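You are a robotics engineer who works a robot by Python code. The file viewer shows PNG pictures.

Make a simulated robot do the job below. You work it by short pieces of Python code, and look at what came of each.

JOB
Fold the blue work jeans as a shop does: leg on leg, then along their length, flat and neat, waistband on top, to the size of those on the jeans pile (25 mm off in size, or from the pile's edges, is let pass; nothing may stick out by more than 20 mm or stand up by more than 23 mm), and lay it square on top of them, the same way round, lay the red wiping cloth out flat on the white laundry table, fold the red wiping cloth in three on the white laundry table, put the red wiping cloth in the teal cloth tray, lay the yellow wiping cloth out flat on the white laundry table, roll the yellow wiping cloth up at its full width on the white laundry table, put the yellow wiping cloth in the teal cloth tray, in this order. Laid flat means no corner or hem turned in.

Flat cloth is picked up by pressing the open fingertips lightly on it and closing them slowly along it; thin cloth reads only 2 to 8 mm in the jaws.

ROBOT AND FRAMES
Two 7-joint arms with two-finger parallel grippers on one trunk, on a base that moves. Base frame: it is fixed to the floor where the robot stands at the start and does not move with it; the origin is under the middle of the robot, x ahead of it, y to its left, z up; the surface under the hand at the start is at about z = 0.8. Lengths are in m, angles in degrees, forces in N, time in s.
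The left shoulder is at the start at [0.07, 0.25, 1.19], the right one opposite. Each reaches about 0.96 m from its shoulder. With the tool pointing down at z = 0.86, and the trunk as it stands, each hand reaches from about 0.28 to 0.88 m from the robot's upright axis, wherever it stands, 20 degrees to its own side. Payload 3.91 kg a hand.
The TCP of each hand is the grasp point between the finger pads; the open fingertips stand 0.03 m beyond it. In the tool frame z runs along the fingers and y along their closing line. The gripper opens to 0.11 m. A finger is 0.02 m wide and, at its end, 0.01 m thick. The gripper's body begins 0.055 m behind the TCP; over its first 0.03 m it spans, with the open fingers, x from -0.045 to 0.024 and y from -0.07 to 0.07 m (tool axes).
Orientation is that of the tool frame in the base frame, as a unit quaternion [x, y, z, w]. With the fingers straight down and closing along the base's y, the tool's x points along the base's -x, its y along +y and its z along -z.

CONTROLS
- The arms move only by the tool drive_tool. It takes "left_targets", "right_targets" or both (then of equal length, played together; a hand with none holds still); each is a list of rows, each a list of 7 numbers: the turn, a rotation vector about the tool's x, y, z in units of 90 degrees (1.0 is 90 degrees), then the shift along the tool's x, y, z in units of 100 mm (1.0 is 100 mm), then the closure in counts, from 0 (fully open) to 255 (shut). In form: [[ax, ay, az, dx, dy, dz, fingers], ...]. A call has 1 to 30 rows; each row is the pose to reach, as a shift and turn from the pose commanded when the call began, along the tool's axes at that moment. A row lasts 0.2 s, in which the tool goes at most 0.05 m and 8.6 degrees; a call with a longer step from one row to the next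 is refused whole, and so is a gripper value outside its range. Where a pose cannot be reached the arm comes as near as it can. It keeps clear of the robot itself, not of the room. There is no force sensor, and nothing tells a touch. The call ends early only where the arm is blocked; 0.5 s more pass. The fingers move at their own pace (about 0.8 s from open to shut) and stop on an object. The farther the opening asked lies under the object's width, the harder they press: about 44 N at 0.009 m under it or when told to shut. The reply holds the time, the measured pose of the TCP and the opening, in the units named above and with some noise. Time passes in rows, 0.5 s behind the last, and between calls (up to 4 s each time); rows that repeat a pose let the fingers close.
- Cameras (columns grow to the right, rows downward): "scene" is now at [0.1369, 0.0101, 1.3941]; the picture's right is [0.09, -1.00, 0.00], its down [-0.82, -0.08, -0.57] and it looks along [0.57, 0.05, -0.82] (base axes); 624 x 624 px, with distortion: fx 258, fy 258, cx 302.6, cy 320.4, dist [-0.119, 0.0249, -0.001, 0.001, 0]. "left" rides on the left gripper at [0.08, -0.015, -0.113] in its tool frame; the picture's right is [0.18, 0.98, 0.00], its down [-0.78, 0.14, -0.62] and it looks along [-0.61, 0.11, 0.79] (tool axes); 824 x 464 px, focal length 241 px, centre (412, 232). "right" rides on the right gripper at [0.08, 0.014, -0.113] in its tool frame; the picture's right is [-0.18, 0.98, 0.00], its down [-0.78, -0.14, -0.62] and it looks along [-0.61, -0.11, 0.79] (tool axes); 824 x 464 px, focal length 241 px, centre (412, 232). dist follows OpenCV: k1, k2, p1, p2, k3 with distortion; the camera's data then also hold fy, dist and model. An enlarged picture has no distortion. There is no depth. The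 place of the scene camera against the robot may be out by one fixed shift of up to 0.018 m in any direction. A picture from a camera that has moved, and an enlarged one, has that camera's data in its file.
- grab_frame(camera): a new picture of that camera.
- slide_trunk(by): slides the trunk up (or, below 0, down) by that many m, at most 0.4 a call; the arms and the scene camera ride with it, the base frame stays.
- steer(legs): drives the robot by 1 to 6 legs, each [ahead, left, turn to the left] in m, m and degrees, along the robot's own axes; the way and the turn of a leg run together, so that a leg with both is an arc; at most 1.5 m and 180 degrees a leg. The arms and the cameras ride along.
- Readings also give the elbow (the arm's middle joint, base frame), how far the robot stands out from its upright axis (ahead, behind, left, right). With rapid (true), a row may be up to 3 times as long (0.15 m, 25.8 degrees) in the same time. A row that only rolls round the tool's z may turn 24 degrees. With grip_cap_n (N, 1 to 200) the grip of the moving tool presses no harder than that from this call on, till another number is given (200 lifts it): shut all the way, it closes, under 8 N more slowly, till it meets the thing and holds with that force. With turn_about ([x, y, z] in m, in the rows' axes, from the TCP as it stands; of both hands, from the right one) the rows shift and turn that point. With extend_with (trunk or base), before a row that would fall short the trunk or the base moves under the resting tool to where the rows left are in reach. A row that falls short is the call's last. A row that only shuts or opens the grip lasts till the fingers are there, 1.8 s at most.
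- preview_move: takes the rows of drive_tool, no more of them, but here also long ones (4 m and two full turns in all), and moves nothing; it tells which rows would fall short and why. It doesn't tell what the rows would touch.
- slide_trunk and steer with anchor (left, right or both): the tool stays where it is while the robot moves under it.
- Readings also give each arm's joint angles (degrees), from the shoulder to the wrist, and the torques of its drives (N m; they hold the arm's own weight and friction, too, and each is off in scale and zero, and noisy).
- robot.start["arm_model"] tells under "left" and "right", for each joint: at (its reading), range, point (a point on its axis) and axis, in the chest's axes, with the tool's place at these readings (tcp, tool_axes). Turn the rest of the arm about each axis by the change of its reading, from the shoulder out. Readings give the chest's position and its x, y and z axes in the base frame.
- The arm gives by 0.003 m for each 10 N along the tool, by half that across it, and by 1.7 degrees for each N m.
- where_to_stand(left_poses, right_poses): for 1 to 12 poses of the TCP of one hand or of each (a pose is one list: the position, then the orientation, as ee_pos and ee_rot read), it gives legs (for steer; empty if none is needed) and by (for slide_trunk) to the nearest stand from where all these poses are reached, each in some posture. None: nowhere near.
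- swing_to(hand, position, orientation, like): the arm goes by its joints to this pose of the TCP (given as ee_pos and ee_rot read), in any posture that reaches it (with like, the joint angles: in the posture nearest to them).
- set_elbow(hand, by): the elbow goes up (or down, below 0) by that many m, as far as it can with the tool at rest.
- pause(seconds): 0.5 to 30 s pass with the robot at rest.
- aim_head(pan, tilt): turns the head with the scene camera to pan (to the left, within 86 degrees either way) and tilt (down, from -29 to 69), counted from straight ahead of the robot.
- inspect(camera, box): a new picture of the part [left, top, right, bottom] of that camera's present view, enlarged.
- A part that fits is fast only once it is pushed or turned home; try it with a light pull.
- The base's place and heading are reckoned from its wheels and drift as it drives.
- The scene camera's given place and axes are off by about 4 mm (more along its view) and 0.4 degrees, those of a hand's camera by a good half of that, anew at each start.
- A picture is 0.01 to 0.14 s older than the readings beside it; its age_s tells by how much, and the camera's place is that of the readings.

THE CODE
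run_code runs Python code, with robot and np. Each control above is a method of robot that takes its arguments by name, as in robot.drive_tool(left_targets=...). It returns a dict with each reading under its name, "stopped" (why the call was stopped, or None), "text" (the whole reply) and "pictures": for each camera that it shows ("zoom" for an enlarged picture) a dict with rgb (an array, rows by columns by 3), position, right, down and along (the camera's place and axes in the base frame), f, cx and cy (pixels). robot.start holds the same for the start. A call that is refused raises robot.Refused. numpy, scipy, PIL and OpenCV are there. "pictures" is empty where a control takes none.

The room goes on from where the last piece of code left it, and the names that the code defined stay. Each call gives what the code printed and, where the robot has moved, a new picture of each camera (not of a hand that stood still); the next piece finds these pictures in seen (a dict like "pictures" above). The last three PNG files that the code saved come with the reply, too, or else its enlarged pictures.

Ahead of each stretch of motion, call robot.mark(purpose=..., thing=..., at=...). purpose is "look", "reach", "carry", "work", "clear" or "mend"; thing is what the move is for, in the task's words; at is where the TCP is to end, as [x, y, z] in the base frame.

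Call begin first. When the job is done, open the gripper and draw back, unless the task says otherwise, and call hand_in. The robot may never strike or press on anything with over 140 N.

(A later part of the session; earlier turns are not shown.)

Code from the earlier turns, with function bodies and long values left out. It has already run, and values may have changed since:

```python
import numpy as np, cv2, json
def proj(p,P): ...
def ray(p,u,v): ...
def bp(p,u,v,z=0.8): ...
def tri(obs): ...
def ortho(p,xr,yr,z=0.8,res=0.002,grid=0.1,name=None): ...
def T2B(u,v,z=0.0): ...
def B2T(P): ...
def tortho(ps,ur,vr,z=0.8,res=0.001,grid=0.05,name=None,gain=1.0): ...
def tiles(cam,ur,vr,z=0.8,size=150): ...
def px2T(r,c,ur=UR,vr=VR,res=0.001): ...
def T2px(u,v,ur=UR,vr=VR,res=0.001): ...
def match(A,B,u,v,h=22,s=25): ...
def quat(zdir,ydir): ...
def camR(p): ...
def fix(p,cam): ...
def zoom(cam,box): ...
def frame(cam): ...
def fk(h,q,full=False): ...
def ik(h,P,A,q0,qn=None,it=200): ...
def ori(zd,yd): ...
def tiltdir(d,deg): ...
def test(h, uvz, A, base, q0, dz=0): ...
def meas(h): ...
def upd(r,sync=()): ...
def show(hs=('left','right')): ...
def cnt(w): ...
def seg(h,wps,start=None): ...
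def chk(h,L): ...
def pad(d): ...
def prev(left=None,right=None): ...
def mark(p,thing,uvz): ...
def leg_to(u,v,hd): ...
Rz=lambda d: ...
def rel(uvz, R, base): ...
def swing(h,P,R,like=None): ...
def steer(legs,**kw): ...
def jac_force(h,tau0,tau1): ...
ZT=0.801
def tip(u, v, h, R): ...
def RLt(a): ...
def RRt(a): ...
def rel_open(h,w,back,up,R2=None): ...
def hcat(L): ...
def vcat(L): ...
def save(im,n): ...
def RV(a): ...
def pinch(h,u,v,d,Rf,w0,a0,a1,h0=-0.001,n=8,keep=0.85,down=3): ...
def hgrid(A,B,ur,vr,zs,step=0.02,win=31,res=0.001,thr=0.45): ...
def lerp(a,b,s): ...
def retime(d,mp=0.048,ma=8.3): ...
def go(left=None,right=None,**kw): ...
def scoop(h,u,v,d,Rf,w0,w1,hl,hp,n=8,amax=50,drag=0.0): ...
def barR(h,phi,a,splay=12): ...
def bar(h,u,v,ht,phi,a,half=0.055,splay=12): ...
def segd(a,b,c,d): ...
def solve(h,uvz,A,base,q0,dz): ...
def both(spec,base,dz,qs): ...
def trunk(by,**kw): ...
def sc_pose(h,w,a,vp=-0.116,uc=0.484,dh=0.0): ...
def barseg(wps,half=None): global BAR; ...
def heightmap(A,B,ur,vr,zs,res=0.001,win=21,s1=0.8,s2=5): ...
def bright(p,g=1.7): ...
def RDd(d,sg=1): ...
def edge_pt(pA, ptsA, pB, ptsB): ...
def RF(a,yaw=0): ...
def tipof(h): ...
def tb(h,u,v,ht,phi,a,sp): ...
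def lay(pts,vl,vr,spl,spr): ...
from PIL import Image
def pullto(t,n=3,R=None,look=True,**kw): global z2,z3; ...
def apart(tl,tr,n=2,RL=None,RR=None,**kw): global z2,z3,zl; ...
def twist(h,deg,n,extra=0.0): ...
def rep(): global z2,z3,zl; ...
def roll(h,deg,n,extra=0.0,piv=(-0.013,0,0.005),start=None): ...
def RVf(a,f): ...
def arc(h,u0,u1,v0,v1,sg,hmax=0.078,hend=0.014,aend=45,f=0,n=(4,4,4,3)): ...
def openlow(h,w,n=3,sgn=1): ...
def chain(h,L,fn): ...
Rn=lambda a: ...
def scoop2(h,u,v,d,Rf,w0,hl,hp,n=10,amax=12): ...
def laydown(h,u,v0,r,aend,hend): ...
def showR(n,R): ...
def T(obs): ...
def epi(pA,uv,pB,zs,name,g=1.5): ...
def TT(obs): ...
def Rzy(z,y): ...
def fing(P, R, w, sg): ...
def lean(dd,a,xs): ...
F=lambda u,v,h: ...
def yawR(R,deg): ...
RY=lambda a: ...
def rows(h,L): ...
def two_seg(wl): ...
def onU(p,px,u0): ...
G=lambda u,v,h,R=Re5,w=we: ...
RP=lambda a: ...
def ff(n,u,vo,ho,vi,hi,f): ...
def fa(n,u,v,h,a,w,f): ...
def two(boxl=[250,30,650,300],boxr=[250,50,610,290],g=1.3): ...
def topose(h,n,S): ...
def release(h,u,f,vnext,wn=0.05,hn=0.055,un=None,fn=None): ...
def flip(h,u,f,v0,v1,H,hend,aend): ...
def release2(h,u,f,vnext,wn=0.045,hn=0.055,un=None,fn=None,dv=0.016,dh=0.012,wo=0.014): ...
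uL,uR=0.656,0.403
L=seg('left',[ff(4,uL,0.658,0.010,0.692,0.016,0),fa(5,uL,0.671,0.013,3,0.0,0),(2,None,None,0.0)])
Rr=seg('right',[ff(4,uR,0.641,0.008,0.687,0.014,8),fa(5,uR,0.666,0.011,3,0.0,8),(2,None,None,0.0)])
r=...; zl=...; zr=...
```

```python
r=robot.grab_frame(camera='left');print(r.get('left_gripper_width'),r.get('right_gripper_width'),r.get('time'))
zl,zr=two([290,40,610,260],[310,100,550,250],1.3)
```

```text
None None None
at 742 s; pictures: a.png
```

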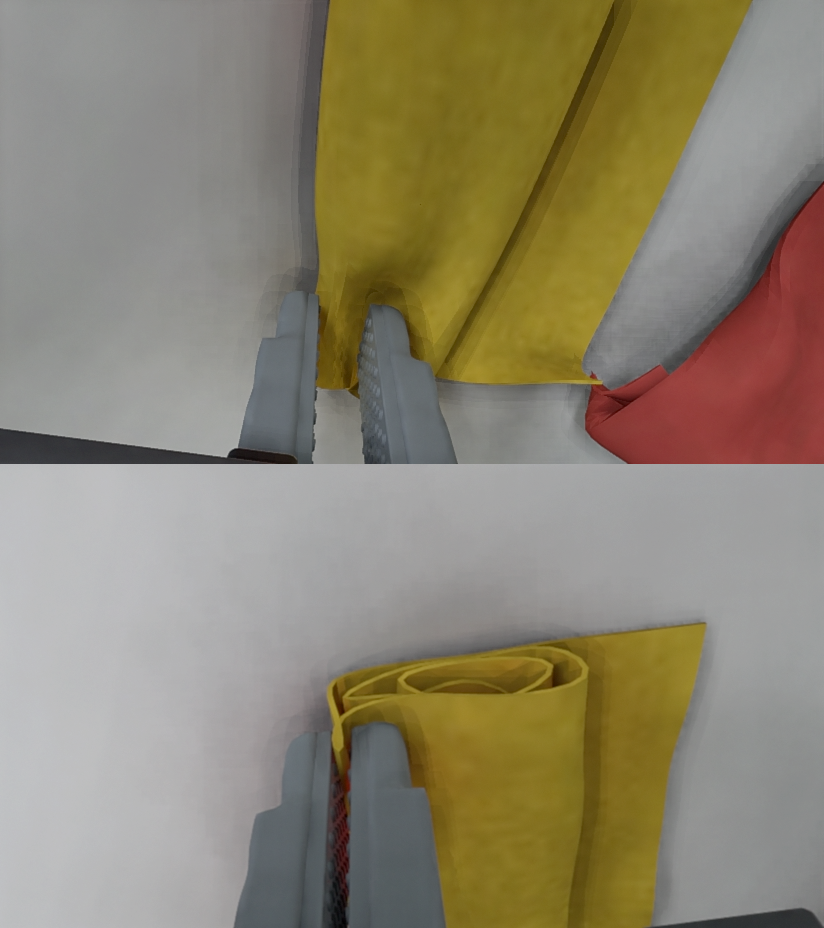

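```python
L=seg('left',[fa(2,uL,0.672,0.016,0,0.0,0),(2,None,None,0.0)])
mark('reach','yellow wiping cloth',tip(uL,0.672,0.016,RVf(0,0)))
r=go(L,None,grip_cap_n=30)
zl,zr=two([290,40,610,260],[310,100,550,250],1.3)
```

```text
t 742.8 stopped None base [0.0722, 0.7114, -5.4] chest z 1.2798
left uvz [0.6581 0.6711 0.8466] err mm [ 2.1 -0.9 -0.4] rot err 0.3 w 0.006 q [56.2, -0.7, -66.8, 56.3, 49.2, -88.0, 49.9] tau [24.45, -3.53, 4.72, 4.81, -0.11, 0.27, 0.03]
at 743 s; pictures: scene, left, a.png
```

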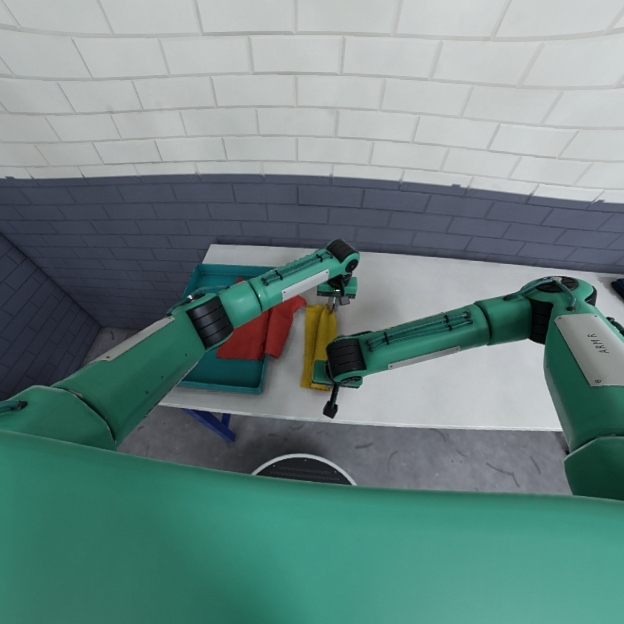

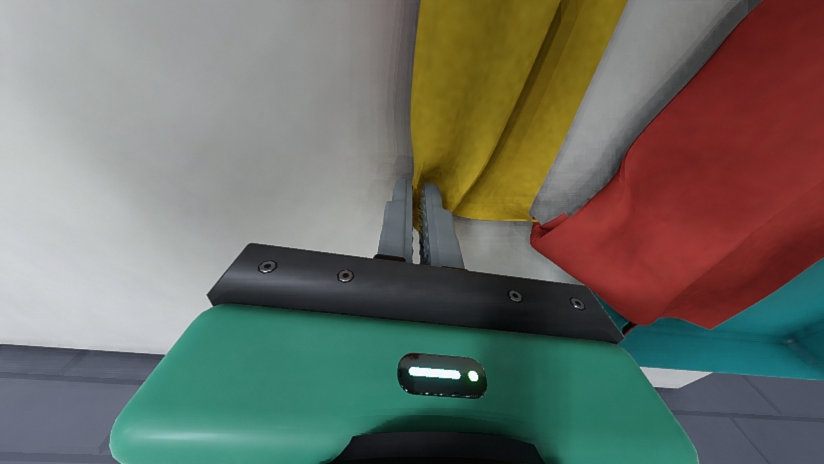

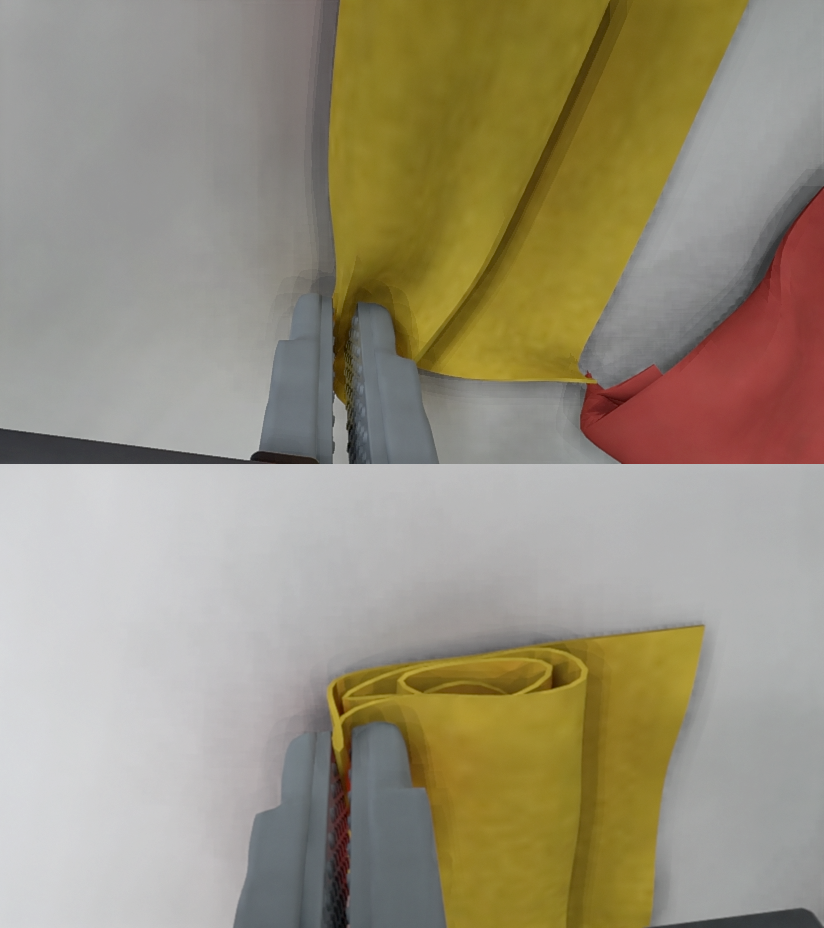

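```python
L=flip('left',0.657,0,0.672,0.757,0.053,0.028,-20);Rr=flip('right',0.401,8,0.666,0.747,0.055,0.026,-22)
r=prev(L,Rr)
if 'every row' in r['text']:
    mark('work','yellow wiping cloth',tip(0.657,0.757,0.028,RVf(-20,0)))
    r=go(L,Rr)
    zl,zr=two([230,0,670,290],[310,100,550,250],1.3)
    ps=tiles('scene',(0.33,0.75),(0.5,0.95))
    tortho(ps,(0.33,0.75),(0.5,1.0),0.81,0.0006,0.05,'c.png');
```

```text
{'left': (np.float64(0.0146), np.float64(2.8)), 'right': (np.float64(0.0144), np.float64(3.2))} 11
every row is in reach
t 746.2 stopped None base [0.0722, 0.7113, -5.4] chest z 1.2794
left uvz [0.657  0.7669 0.8548] err mm [ 0.  -0.3 -2.4] rot err 0.1 w 0.005 q [48.5, 16.2, -55.6, 71.2, 61.4, -79.7, 39.8] tau [25.54, 0.3, 6.78, 6.11, -0.1, 0.46, 0.03]
right uvz [0.3971 0.76   0.8547] err mm [0.2 1.8 0.2] rot err 0.3 w 0.003 q [74.4, -1.4, -114.4, 98.9, 68.1, -93.0, 106.8] tau [19.66, -1.33, 7.2, 1.12, -0.14, -0.54, -0.18]
at 746 s; pictures: scene, right, left, a.png, c.png
```

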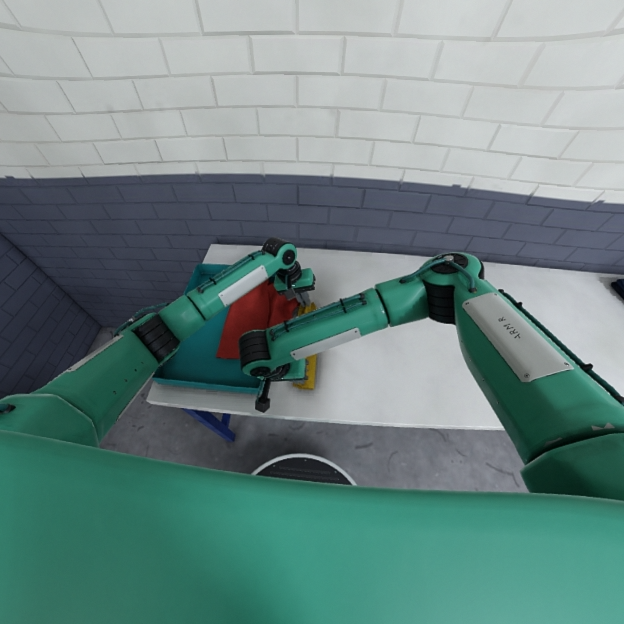

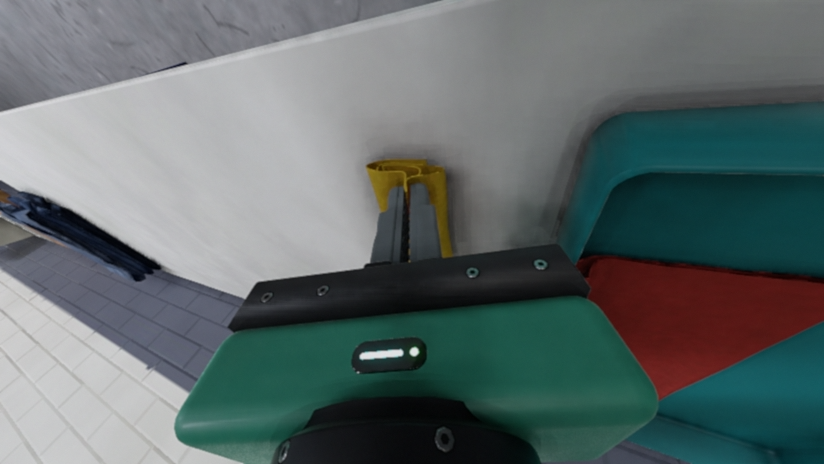

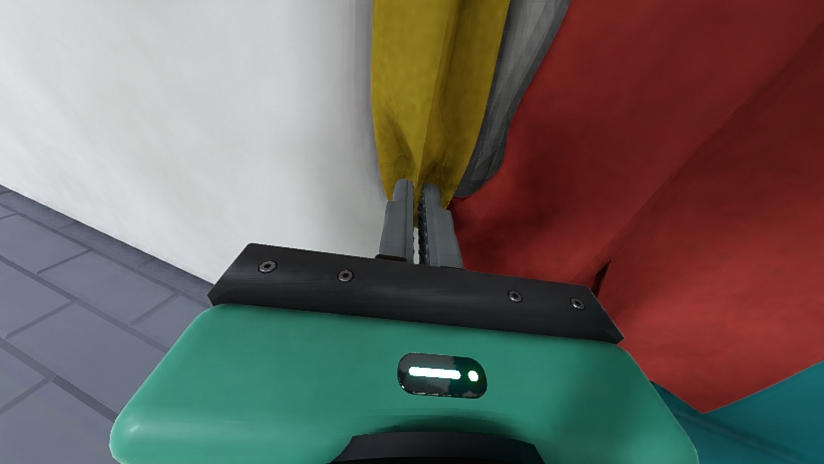

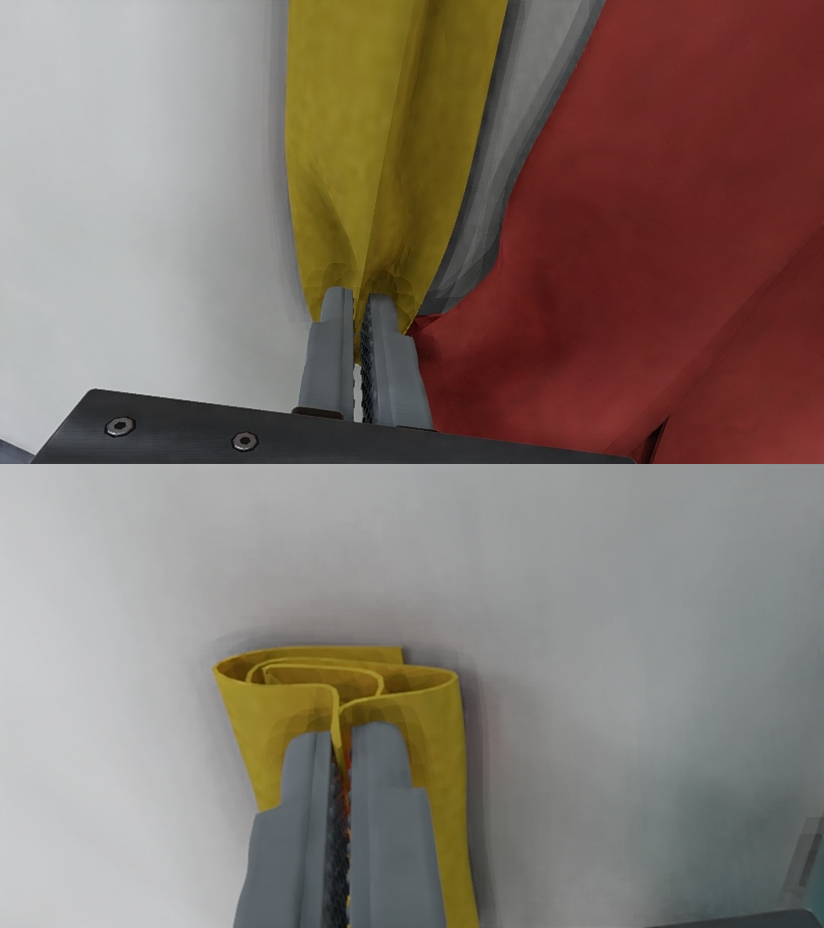

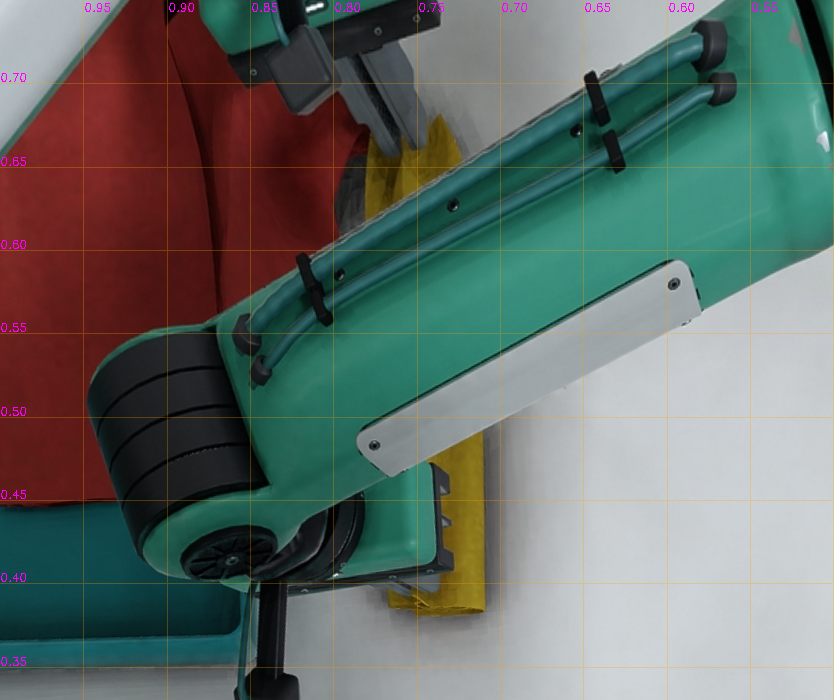

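```python
L=seg('left',[fa(2,0.657,0.759,0.030,-20,0.020,0),fa(3,0.655,0.765,0.060,-12,0.035,0),fa(4,0.625,0.752,0.095,0,0.08,0)])
Rr=seg('right',[fa(2,0.401,0.749,0.028,-22,0.020,8),fa(3,0.405,0.755,0.058,-12,0.035,9),fa(4,0.445,0.742,0.095,0,0.08,12)])
r=prev(L,Rr)
if 'every row' in r['text']:
    mark('clear','yellow wiping cloth',tip(0.625,0.752,0.095,RVf(0,0)))
    r=go(L,Rr)
    r=robot.pause(seconds=2.5);upd(r)
    zl,zr=two([270,0,650,260],[290,40,590,260],1.3)
    ps=tiles('scene',(0.33,0.8),(0.6,1.15))
    tortho(ps,(0.33,0.82),(0.6,1.2),0.81,0.0007,0.05,'c.png');
```

```text
{'left': (np.float64(0.0156), np.float64(3.0)), 'right': (np.float64(0.0179), np.float64(3.3))} 9
every row is in reach
t 748.6 stopped None base [0.0722, 0.7113, -5.4] chest z 1.2793
left uvz [0.6254 0.7541 0.9236] err mm [ 0.4  2.1 -2.4] rot err 0.4 w 0.0799 q [56.5, 13.8, -63.5, 79.9, 54.6, -98.7, 54.6] tau [24.86, -0.71, 7.92, 4.98, -0.12, 0.2, 0.0]
right uvz [0.4399 0.7444 0.9261] err mm [1.1 2.4 0.8] rot err 0.3 w 0.0799 q [80.4, 13.8, -107.4, 113.2, 60.8, -79.3, 106.3] tau [21.13, 0.36, 8.8, 0.38, -0.42, -0.39, -0.06]
at 751 s; pictures: scene, right, left, a.png, c.png
```

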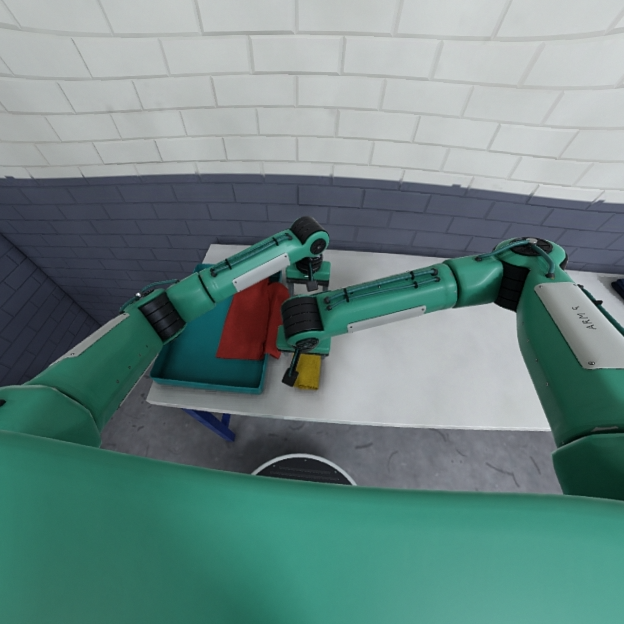

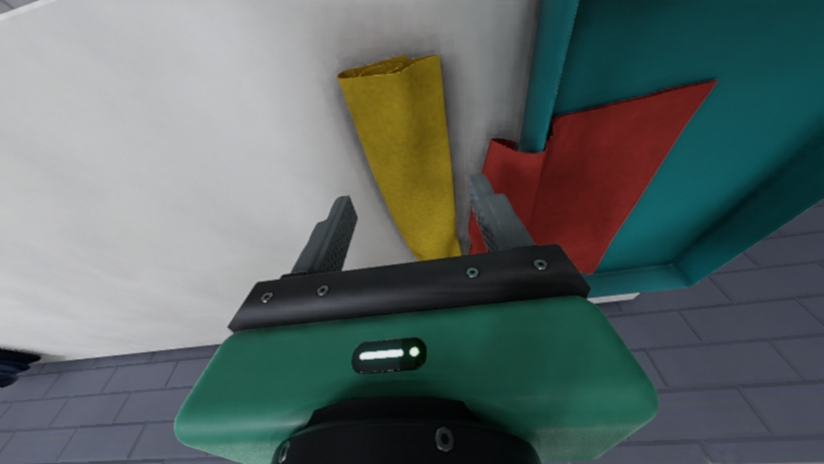

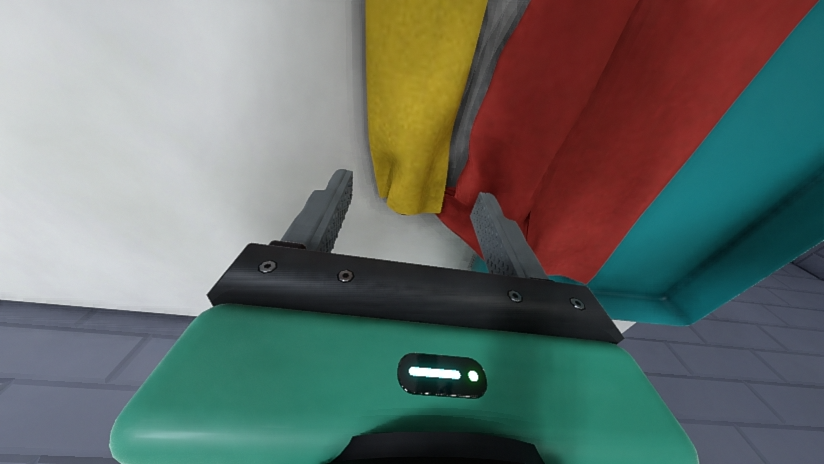

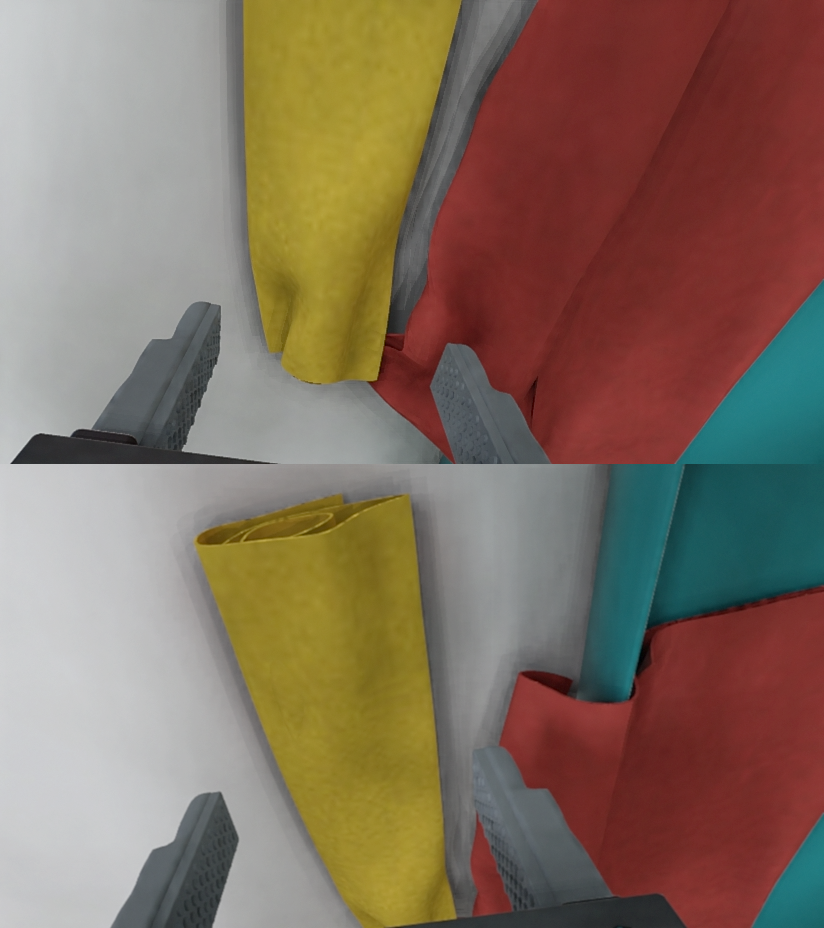

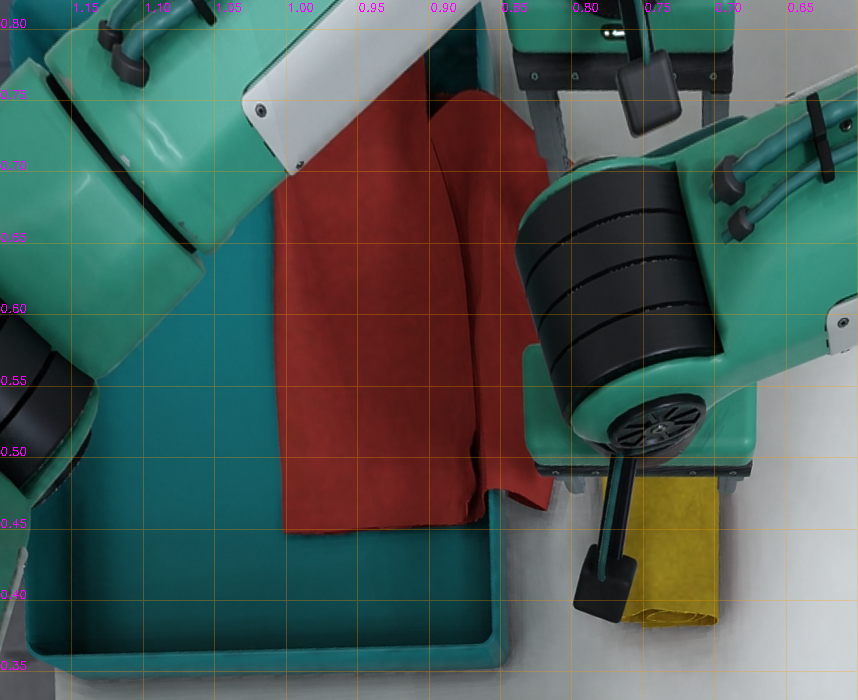

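```python
z2=zoom('right',[330,35,455,105]);Image.fromarray(np.array(bright(z2,1.4))).save('b.png')
zs=zoom('scene',[290,368,326,396]);Image.fromarray(np.array(bright(zs,1.4))).save('c.png')
pl=tiles('left',(0.5,0.72),(0.68,0.84),size=300);pr=tiles('right',(0.36,0.65),(0.68,0.84),size=300)
a=tortho(pl,(0.36,0.72),(0.67,0.87),0.814,0.00045,0.02,None,1.2)
b=tortho(pr,(0.36,0.72),(0.67,0.87),0.814,0.00045,0.02,None,1.2)
Image.fromarray(np.hstack([a,b])).save('a.png')
```

```text
at 751 s; pictures: b.png, c.png, a.png
```

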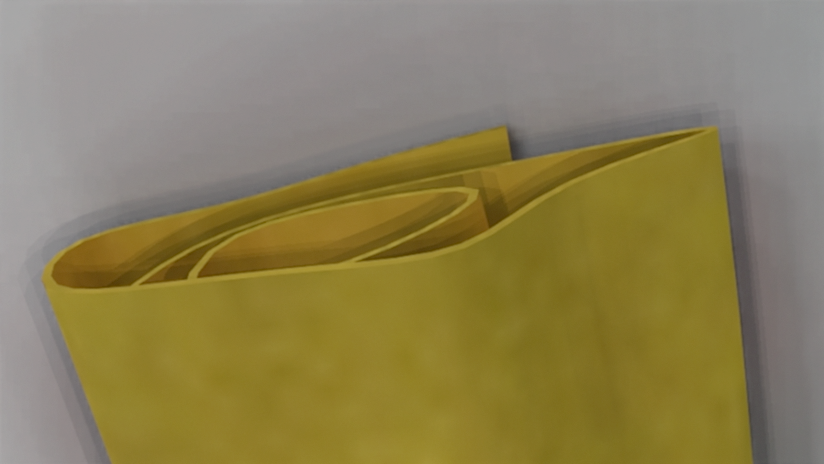

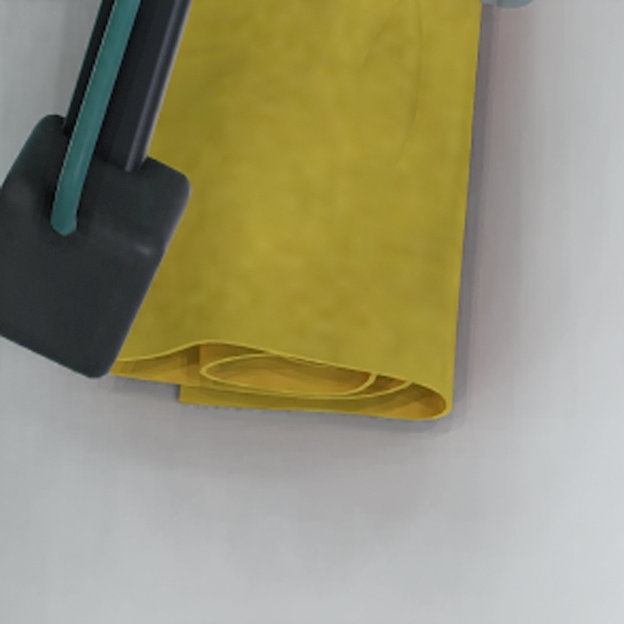

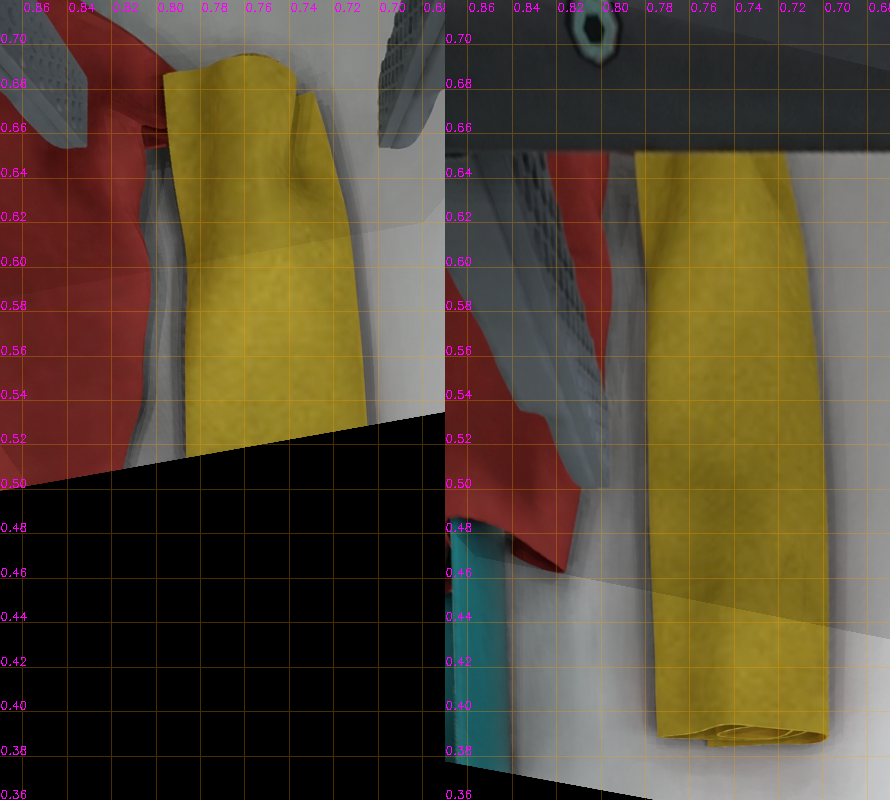

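```python
print('hump',TT([(z2,478,243),(zs,205,343)]))
print('rear',TT([(z2,47,275),(zs,452,405)]))
print('tail end',TT([(z2,508,127),(zs,181,402)]))
print('core front',TT([(z2,477,193),(zs,202,372)]))
print(B2T(z2['position']),B2T(zs['position']))
for px in [(452,405),(420,380),(300,357),(205,343),(150,357),(110,365),(202,372),(376,378),(410,385),(181,402),(300,411)]: print(px,onU(zs,px,0.383))
z3=zoom('left',[350,130,500,250]);Image.fromarray(np.array(bright(z3,1.4))).save('a.png')
```

```text
hump (array([0.3955, 0.7471, 0.0061]), np.float64(0.0009))
rear (array([0.3889, 0.6965, 0.0051]), np.float64(0.0014))
tail end (array([ 0.3923,  0.7521, -0.0218]), np.float64(0.0007))
core front (array([ 0.3942,  0.7476, -0.0071]), np.float64(0.001))
[0.33393803 0.75697062 1.02086076] [0.14484534 0.71426733 1.48087286]
(452, 405) [0.6973 0.0178]
(420, 380) [0.7042 0.0298]
(300, 357) [0.7277 0.0355]
(205, 343) [0.7461 0.0377]
(150, 357) [0.757 0.027]
(110, 365) [0.7651 0.0203]
(202, 372) [0.7468 0.0217]
(376, 378) [0.7127 0.0284]
(410, 385) [0.706  0.0265]
(181, 402) [0.7512 0.0034]
(300, 411) [0.7272 0.0054]
at 751 s; pictures: a.png
```

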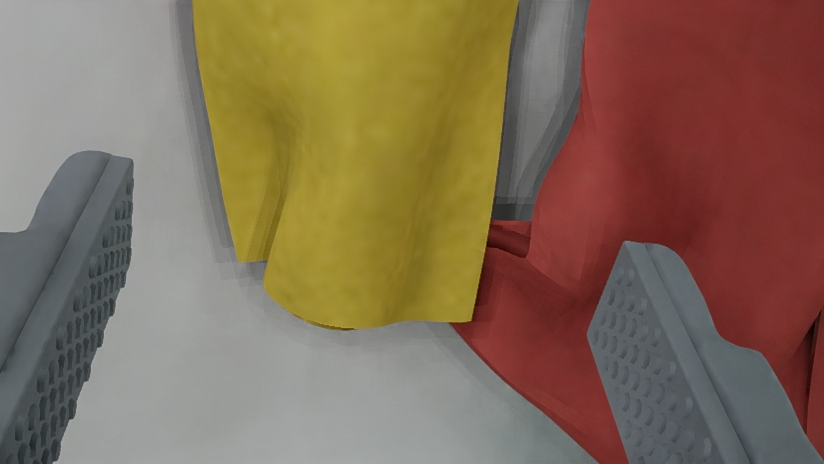

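```python
uL,uR=0.628,0.408
L=seg('left',[ff(5,uL,0.757,0.030,0.791,0.028,0),ff(2,uL,0.759,0.017,0.790,0.010,0),fa(5,uL,0.777,0.013,-6,0.0,0),(2,None,None,0.0)])
Rr=seg('right',[ff(5,uR,0.747,0.030,0.782,0.028,8),ff(2,uR,0.749,0.016,0.780,0.007,8),fa(5,uR,0.765,0.011,-8,0.0,8),(2,None,None,0.0)])
r=prev(L,Rr)
if 'every row' in r['text']:
    mark('mend','yellow wiping cloth',tip(uL,0.777,0.013,RVf(-6,0)))
    r=go(L,Rr,grip_cap_n=200)
    zl,zr=two([290,40,610,260],[310,100,550,250],1.3)
```

```text
{'left': (np.float64(0.0172), np.float64(4.7)), 'right': (np.float64(0.0198), np.float64(6.5))} 14
every row is in reach
t 754.0 stopped None base [0.0722, 0.7113, -5.4] chest z 1.2792
left uvz [0.6291 0.7812 0.8434] err mm [ 1.1  1.1 -0.4] rot err 0.3 w 0.0 q [50.0, 17.1, -62.9, 75.9, 54.2, -86.6, 48.2] tau [23.26, 0.03, 6.25, 4.73, -0.23, 0.21, 0.08]
right uvz [0.404  0.7702 0.8425] err mm [0.2 1.1 1.1] rot err 0.1 w 0.0 q [73.0, 4.1, -112.8, 102.3, 61.4, -81.5, 106.9] tau [20.5, -0.93, 8.01, 1.05, -0.26, -0.32, -0.25]
at 754 s; pictures: scene, right, left, a.png
```

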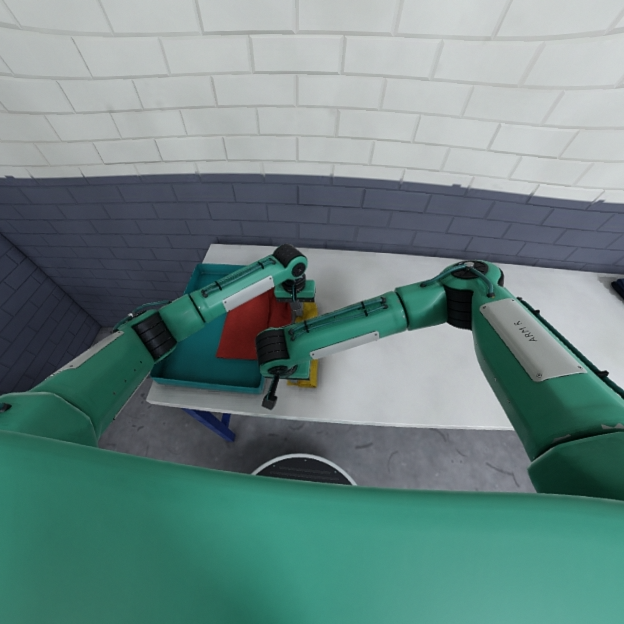

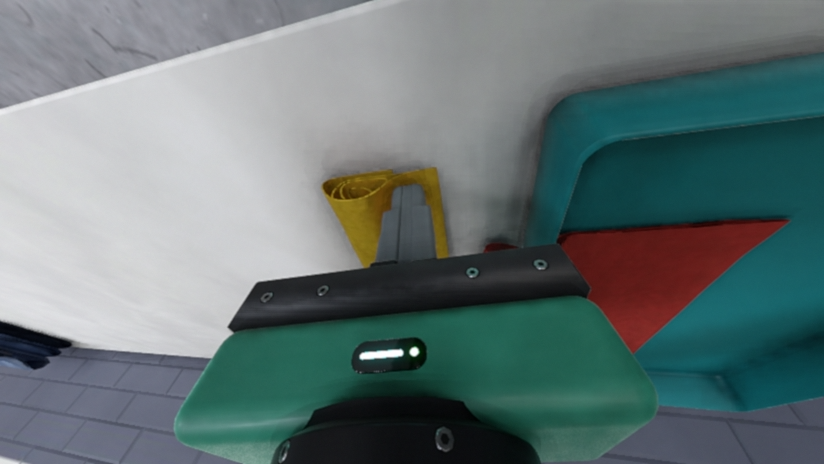

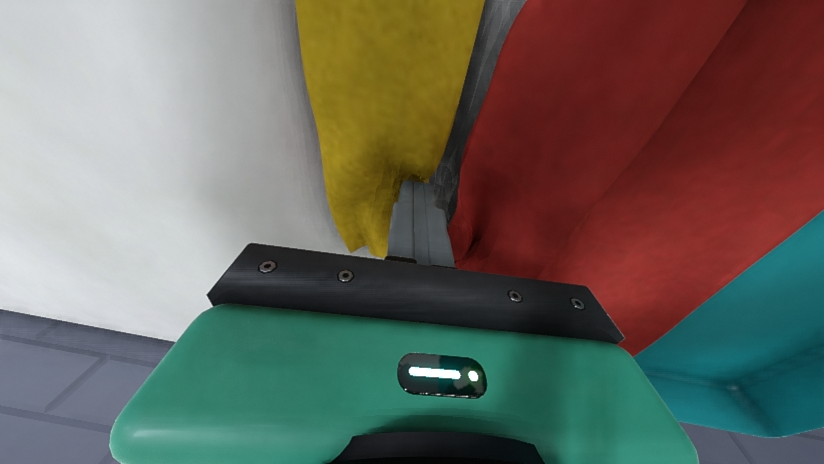

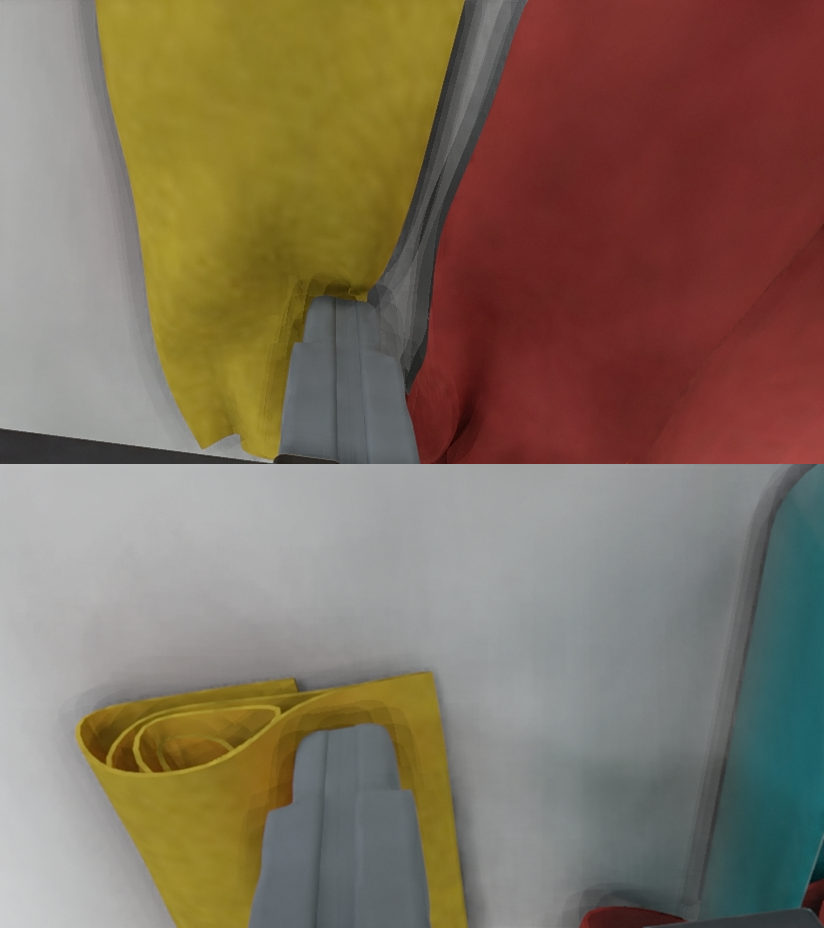

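```python
uL,uR=0.615,0.408
SL=scoop('left',uL,0.793,(0,-1),lambda a:RVf(-a,0),0.031,0.0,0.001,0.008,n=7,amax=18,drag=0.004)
SR=scoop('right',uR,0.790,(0,-1),lambda a:RVf(-a,8),0.034,0.0,0.0015,0.007,n=7,amax=18,drag=0.004)
def viaup(h,S,u,f,hup=0.026):
    t=B2T(S[0]+0.03*S[1][:,2])
    return seg(h,[fa(2,u,t[1],hup,-9,0.016,f),fa(2,u,t[1],hup-0.004,-11,S[2],f),(2,tuple(B2T(S[0])),S[1],S[2])])
L=viaup('left',SL[0],uL,0)+SL[1:]+[SL[-1]];Rr=viaup('right',SR[0],uR,8)+SR[1:]+[SR[-1]]
r=prev(L,Rr)
if 'every row' in r['text']:
    mark('mend','yellow wiping cloth',tuple(B2T(SL[-1][0])))
    r=go(L,Rr)
    zl,zr=two([290,40,610,260],[310,100,550,250],1.3)
```

```text
{'left': (np.float64(0.0128), np.float64(2.7)), 'right': (np.float64(0.012), np.float64(3.4))} 14
every row is in reach
t 756.9 stopped None base [0.0722, 0.7114, -5.4] chest z 1.2791
left uvz [0.6162 0.7784 0.8338] err mm [1.2 2.3 3.3] rot err 0.5 w 0.0013 q [44.7, 20.0, -57.7, 78.8, 59.4, -79.0, 43.9] tau [17.74, 0.71, 3.59, 4.43, -0.18, 0.26, 0.08]
right uvz [0.4035 0.7741 0.832 ] err mm [-0.3  4.5  1.2] rot err 0.1 w 0.0022 q [72.8, -1.4, -114.8, 96.1, 65.9, -88.3, 105.3] tau [18.61, 0.96, 5.57, 0.66, 0.07, -0.93, -0.18]
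at 757 s; pictures: scene, right, left, a.png
```

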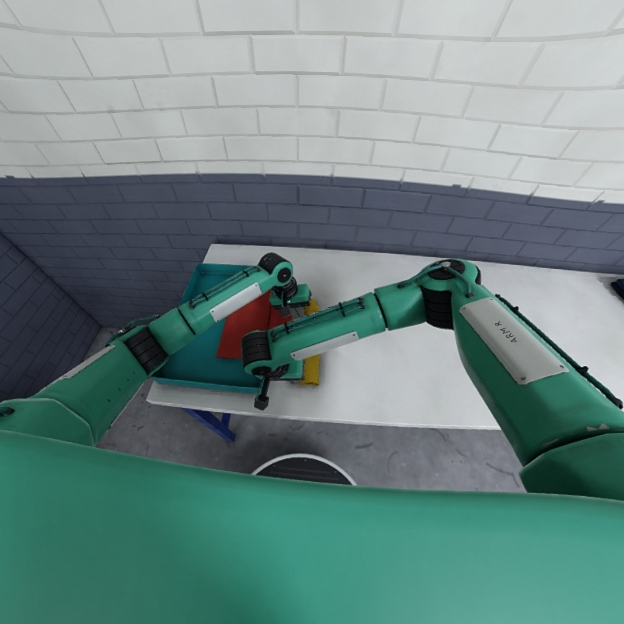

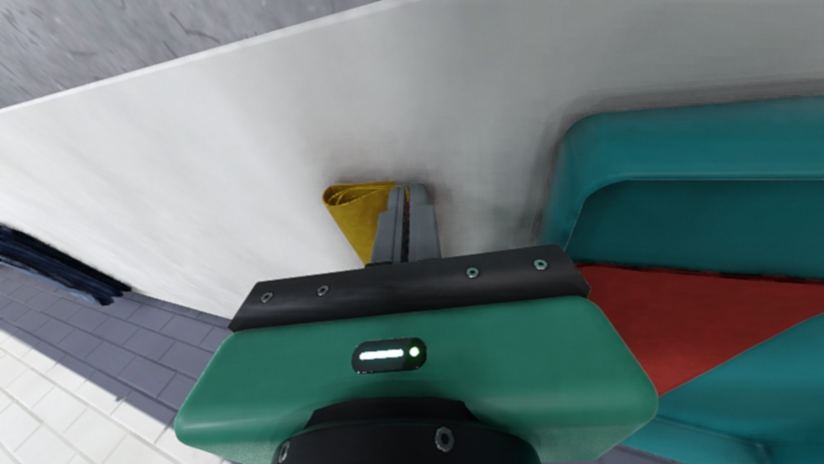

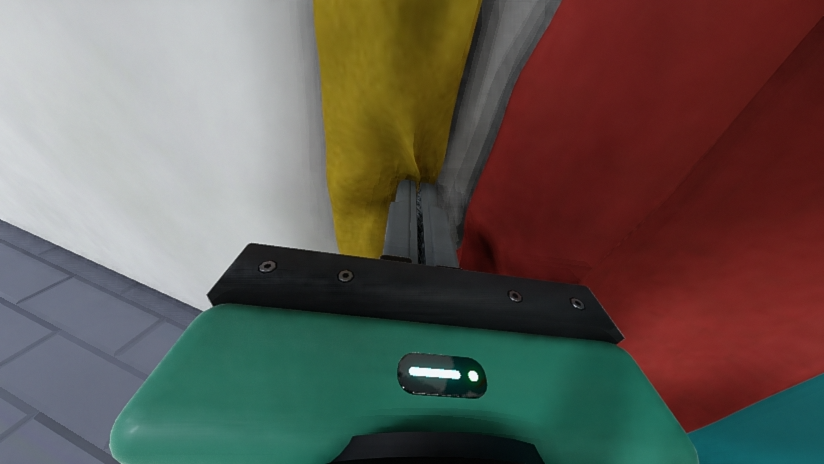

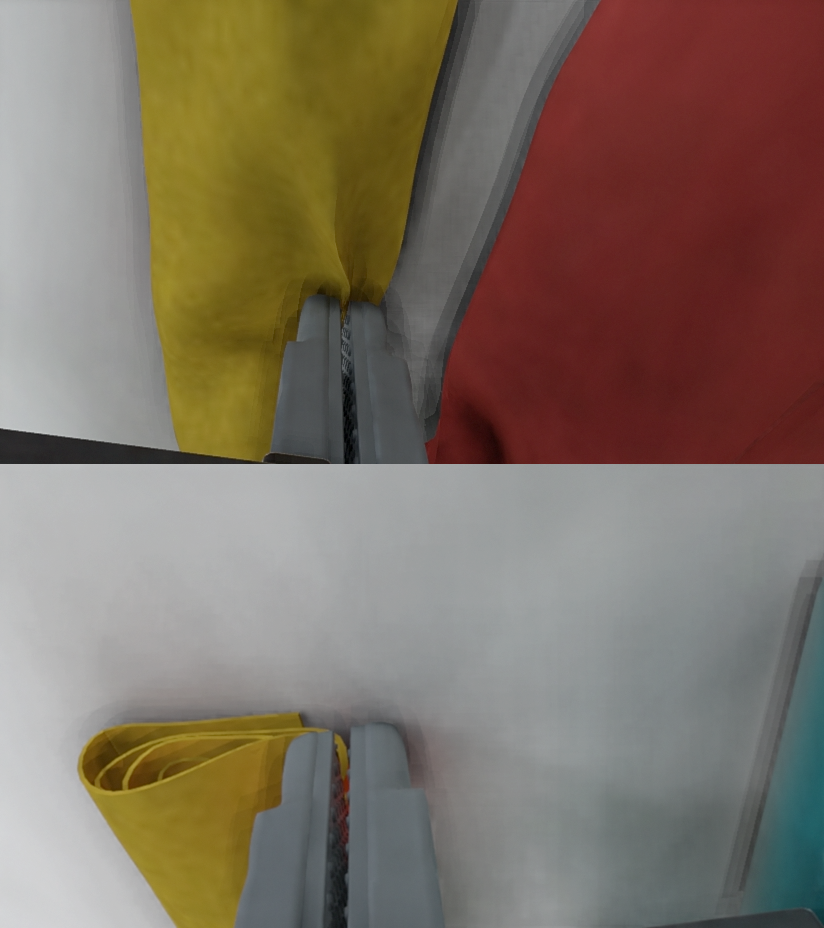

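```python
L=seg('left',[fa(3,uL,0.764,0.026,-14,0.0,0),fa(3,uL,0.742,0.041,-8,0.0,0)])
Rr=seg('right',[fa(3,uR,0.761,0.026,-13,0.0,8),fa(3,uR,0.737,0.041,-5,0.0,8)])
r=prev(L,Rr)
if 'every row' in r['text']:
    mark('mend','yellow wiping cloth',tip(uL,0.742,0.041,RVf(-8,0)))
    r=go(L,Rr)
    zl,zr=two([250,20,650,280],[290,80,570,260],1.3)
```

```text
{'left': (np.float64(0.0119), np.float64(2.0)), 'right': (np.float64(0.0138), np.float64(2.7))} 6
every row is in reach
t 758.7 stopped None base [0.0722, 0.7113, -5.4] chest z 1.2812
left uvz [0.6154 0.7472 0.8703] err mm [ 0.4  1.  -1.4] rot err 0.3 w 0.0013 q [50.1, 15.3, -61.8, 79.5, 54.3, -88.8, 51.9] tau [23.93, 0.33, 7.71, 6.23, -0.11, 0.38, 0.05]
right uvz [0.404  0.7411 0.8722] err mm [0.1 1.5 0.6] rot err 0.2 w 0.0022 q [75.6, 10.4, -111.4, 110.1, 60.9, -80.4, 107.6] tau [20.64, -1.31, 8.34, 1.71, -0.27, -0.35, -0.05]
at 759 s; pictures: scene, right, left, a.png
```

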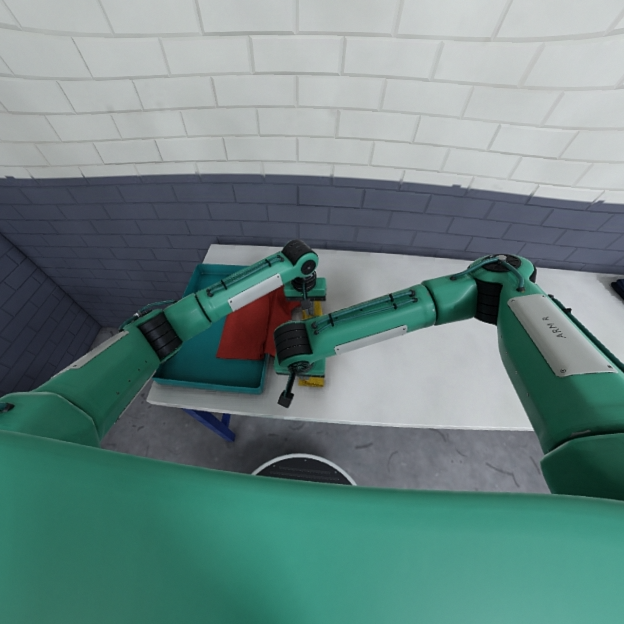

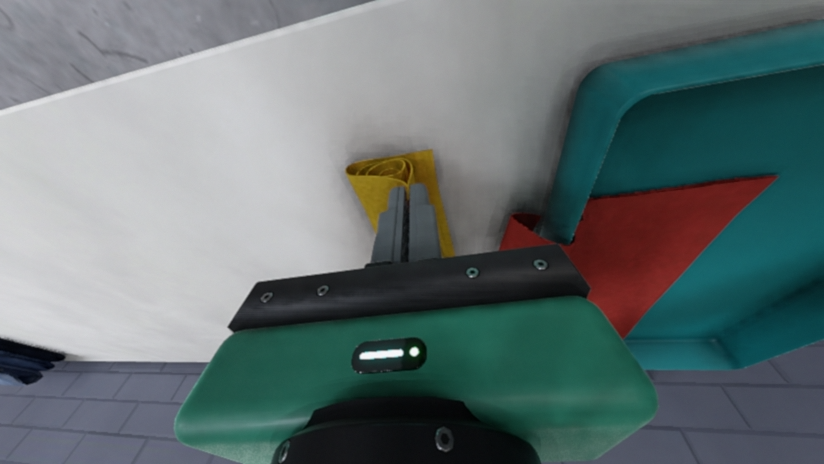

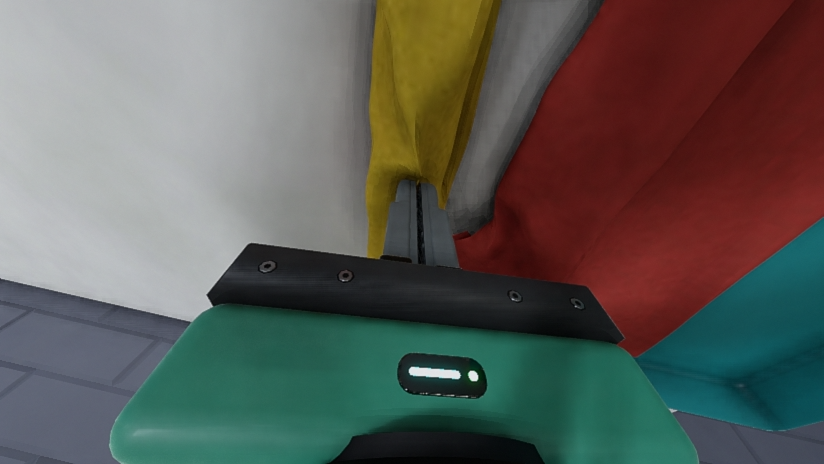

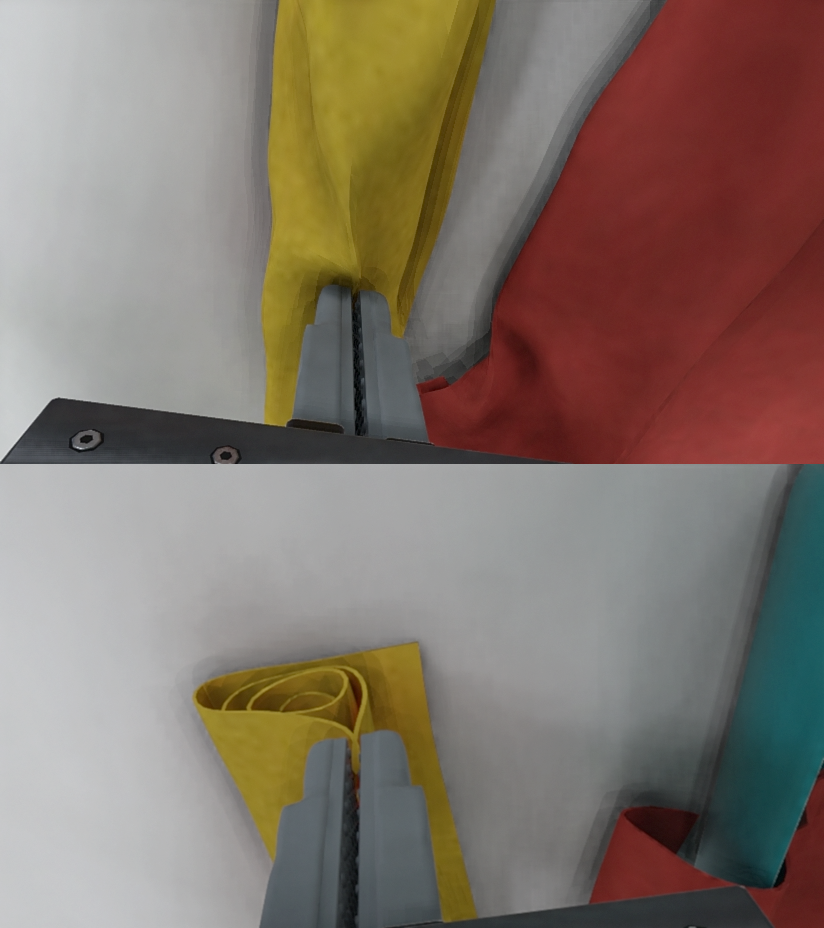

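```python
L=seg('left',[fa(5,uL,0.684,0.034,-3,0.0,0)])
Rr=seg('right',[fa(5,uR,0.677,0.033,3,0.0,8)])
r=prev(L,Rr)
if 'every row' in r['text']:
    mark('mend','yellow wiping cloth',tip(uL,0.684,0.034,RVf(-3,0)))
    r=go(L,Rr)
    zl,zr=two([250,20,650,280],[290,80,570,260],1.3)
    ps=tiles('scene',(0.33,0.75),(0.55,0.95))
    tortho(ps,(0.33,0.75),(0.55,1.0),0.81,0.0006,0.05,'c.png');
```

```text
{'left': (np.float64(0.0122), np.float64(1.0)), 'right': (np.float64(0.0129), np.float64(1.6))} 5
every row is in reach
t 760.4 stopped None base [0.0722, 0.7113, -5.4] chest z 1.2794
left uvz [0.6159 0.6846 0.8634] err mm [ 0.9 -0.9 -1.6] rot err 0.5 w 0.0013 q [53.1, 6.5, -66.4, 72.0, 51.2, -90.3, 55.9] tau [24.38, -2.41, 7.41, 6.17, -0.14, 0.18, 0.04]
right uvz [0.4037 0.6767 0.8643] err mm [-0.1  1.3  0.6] rot err 0.2 w 0.0022 q [75.3, 24.0, -113.4, 118.6, 53.9, -71.0, 105.5] tau [20.59, 0.39, 7.44, 1.53, -0.26, -0.21, -0.18]
at 760 s; pictures: scene, right, left, a.png, c.png
```

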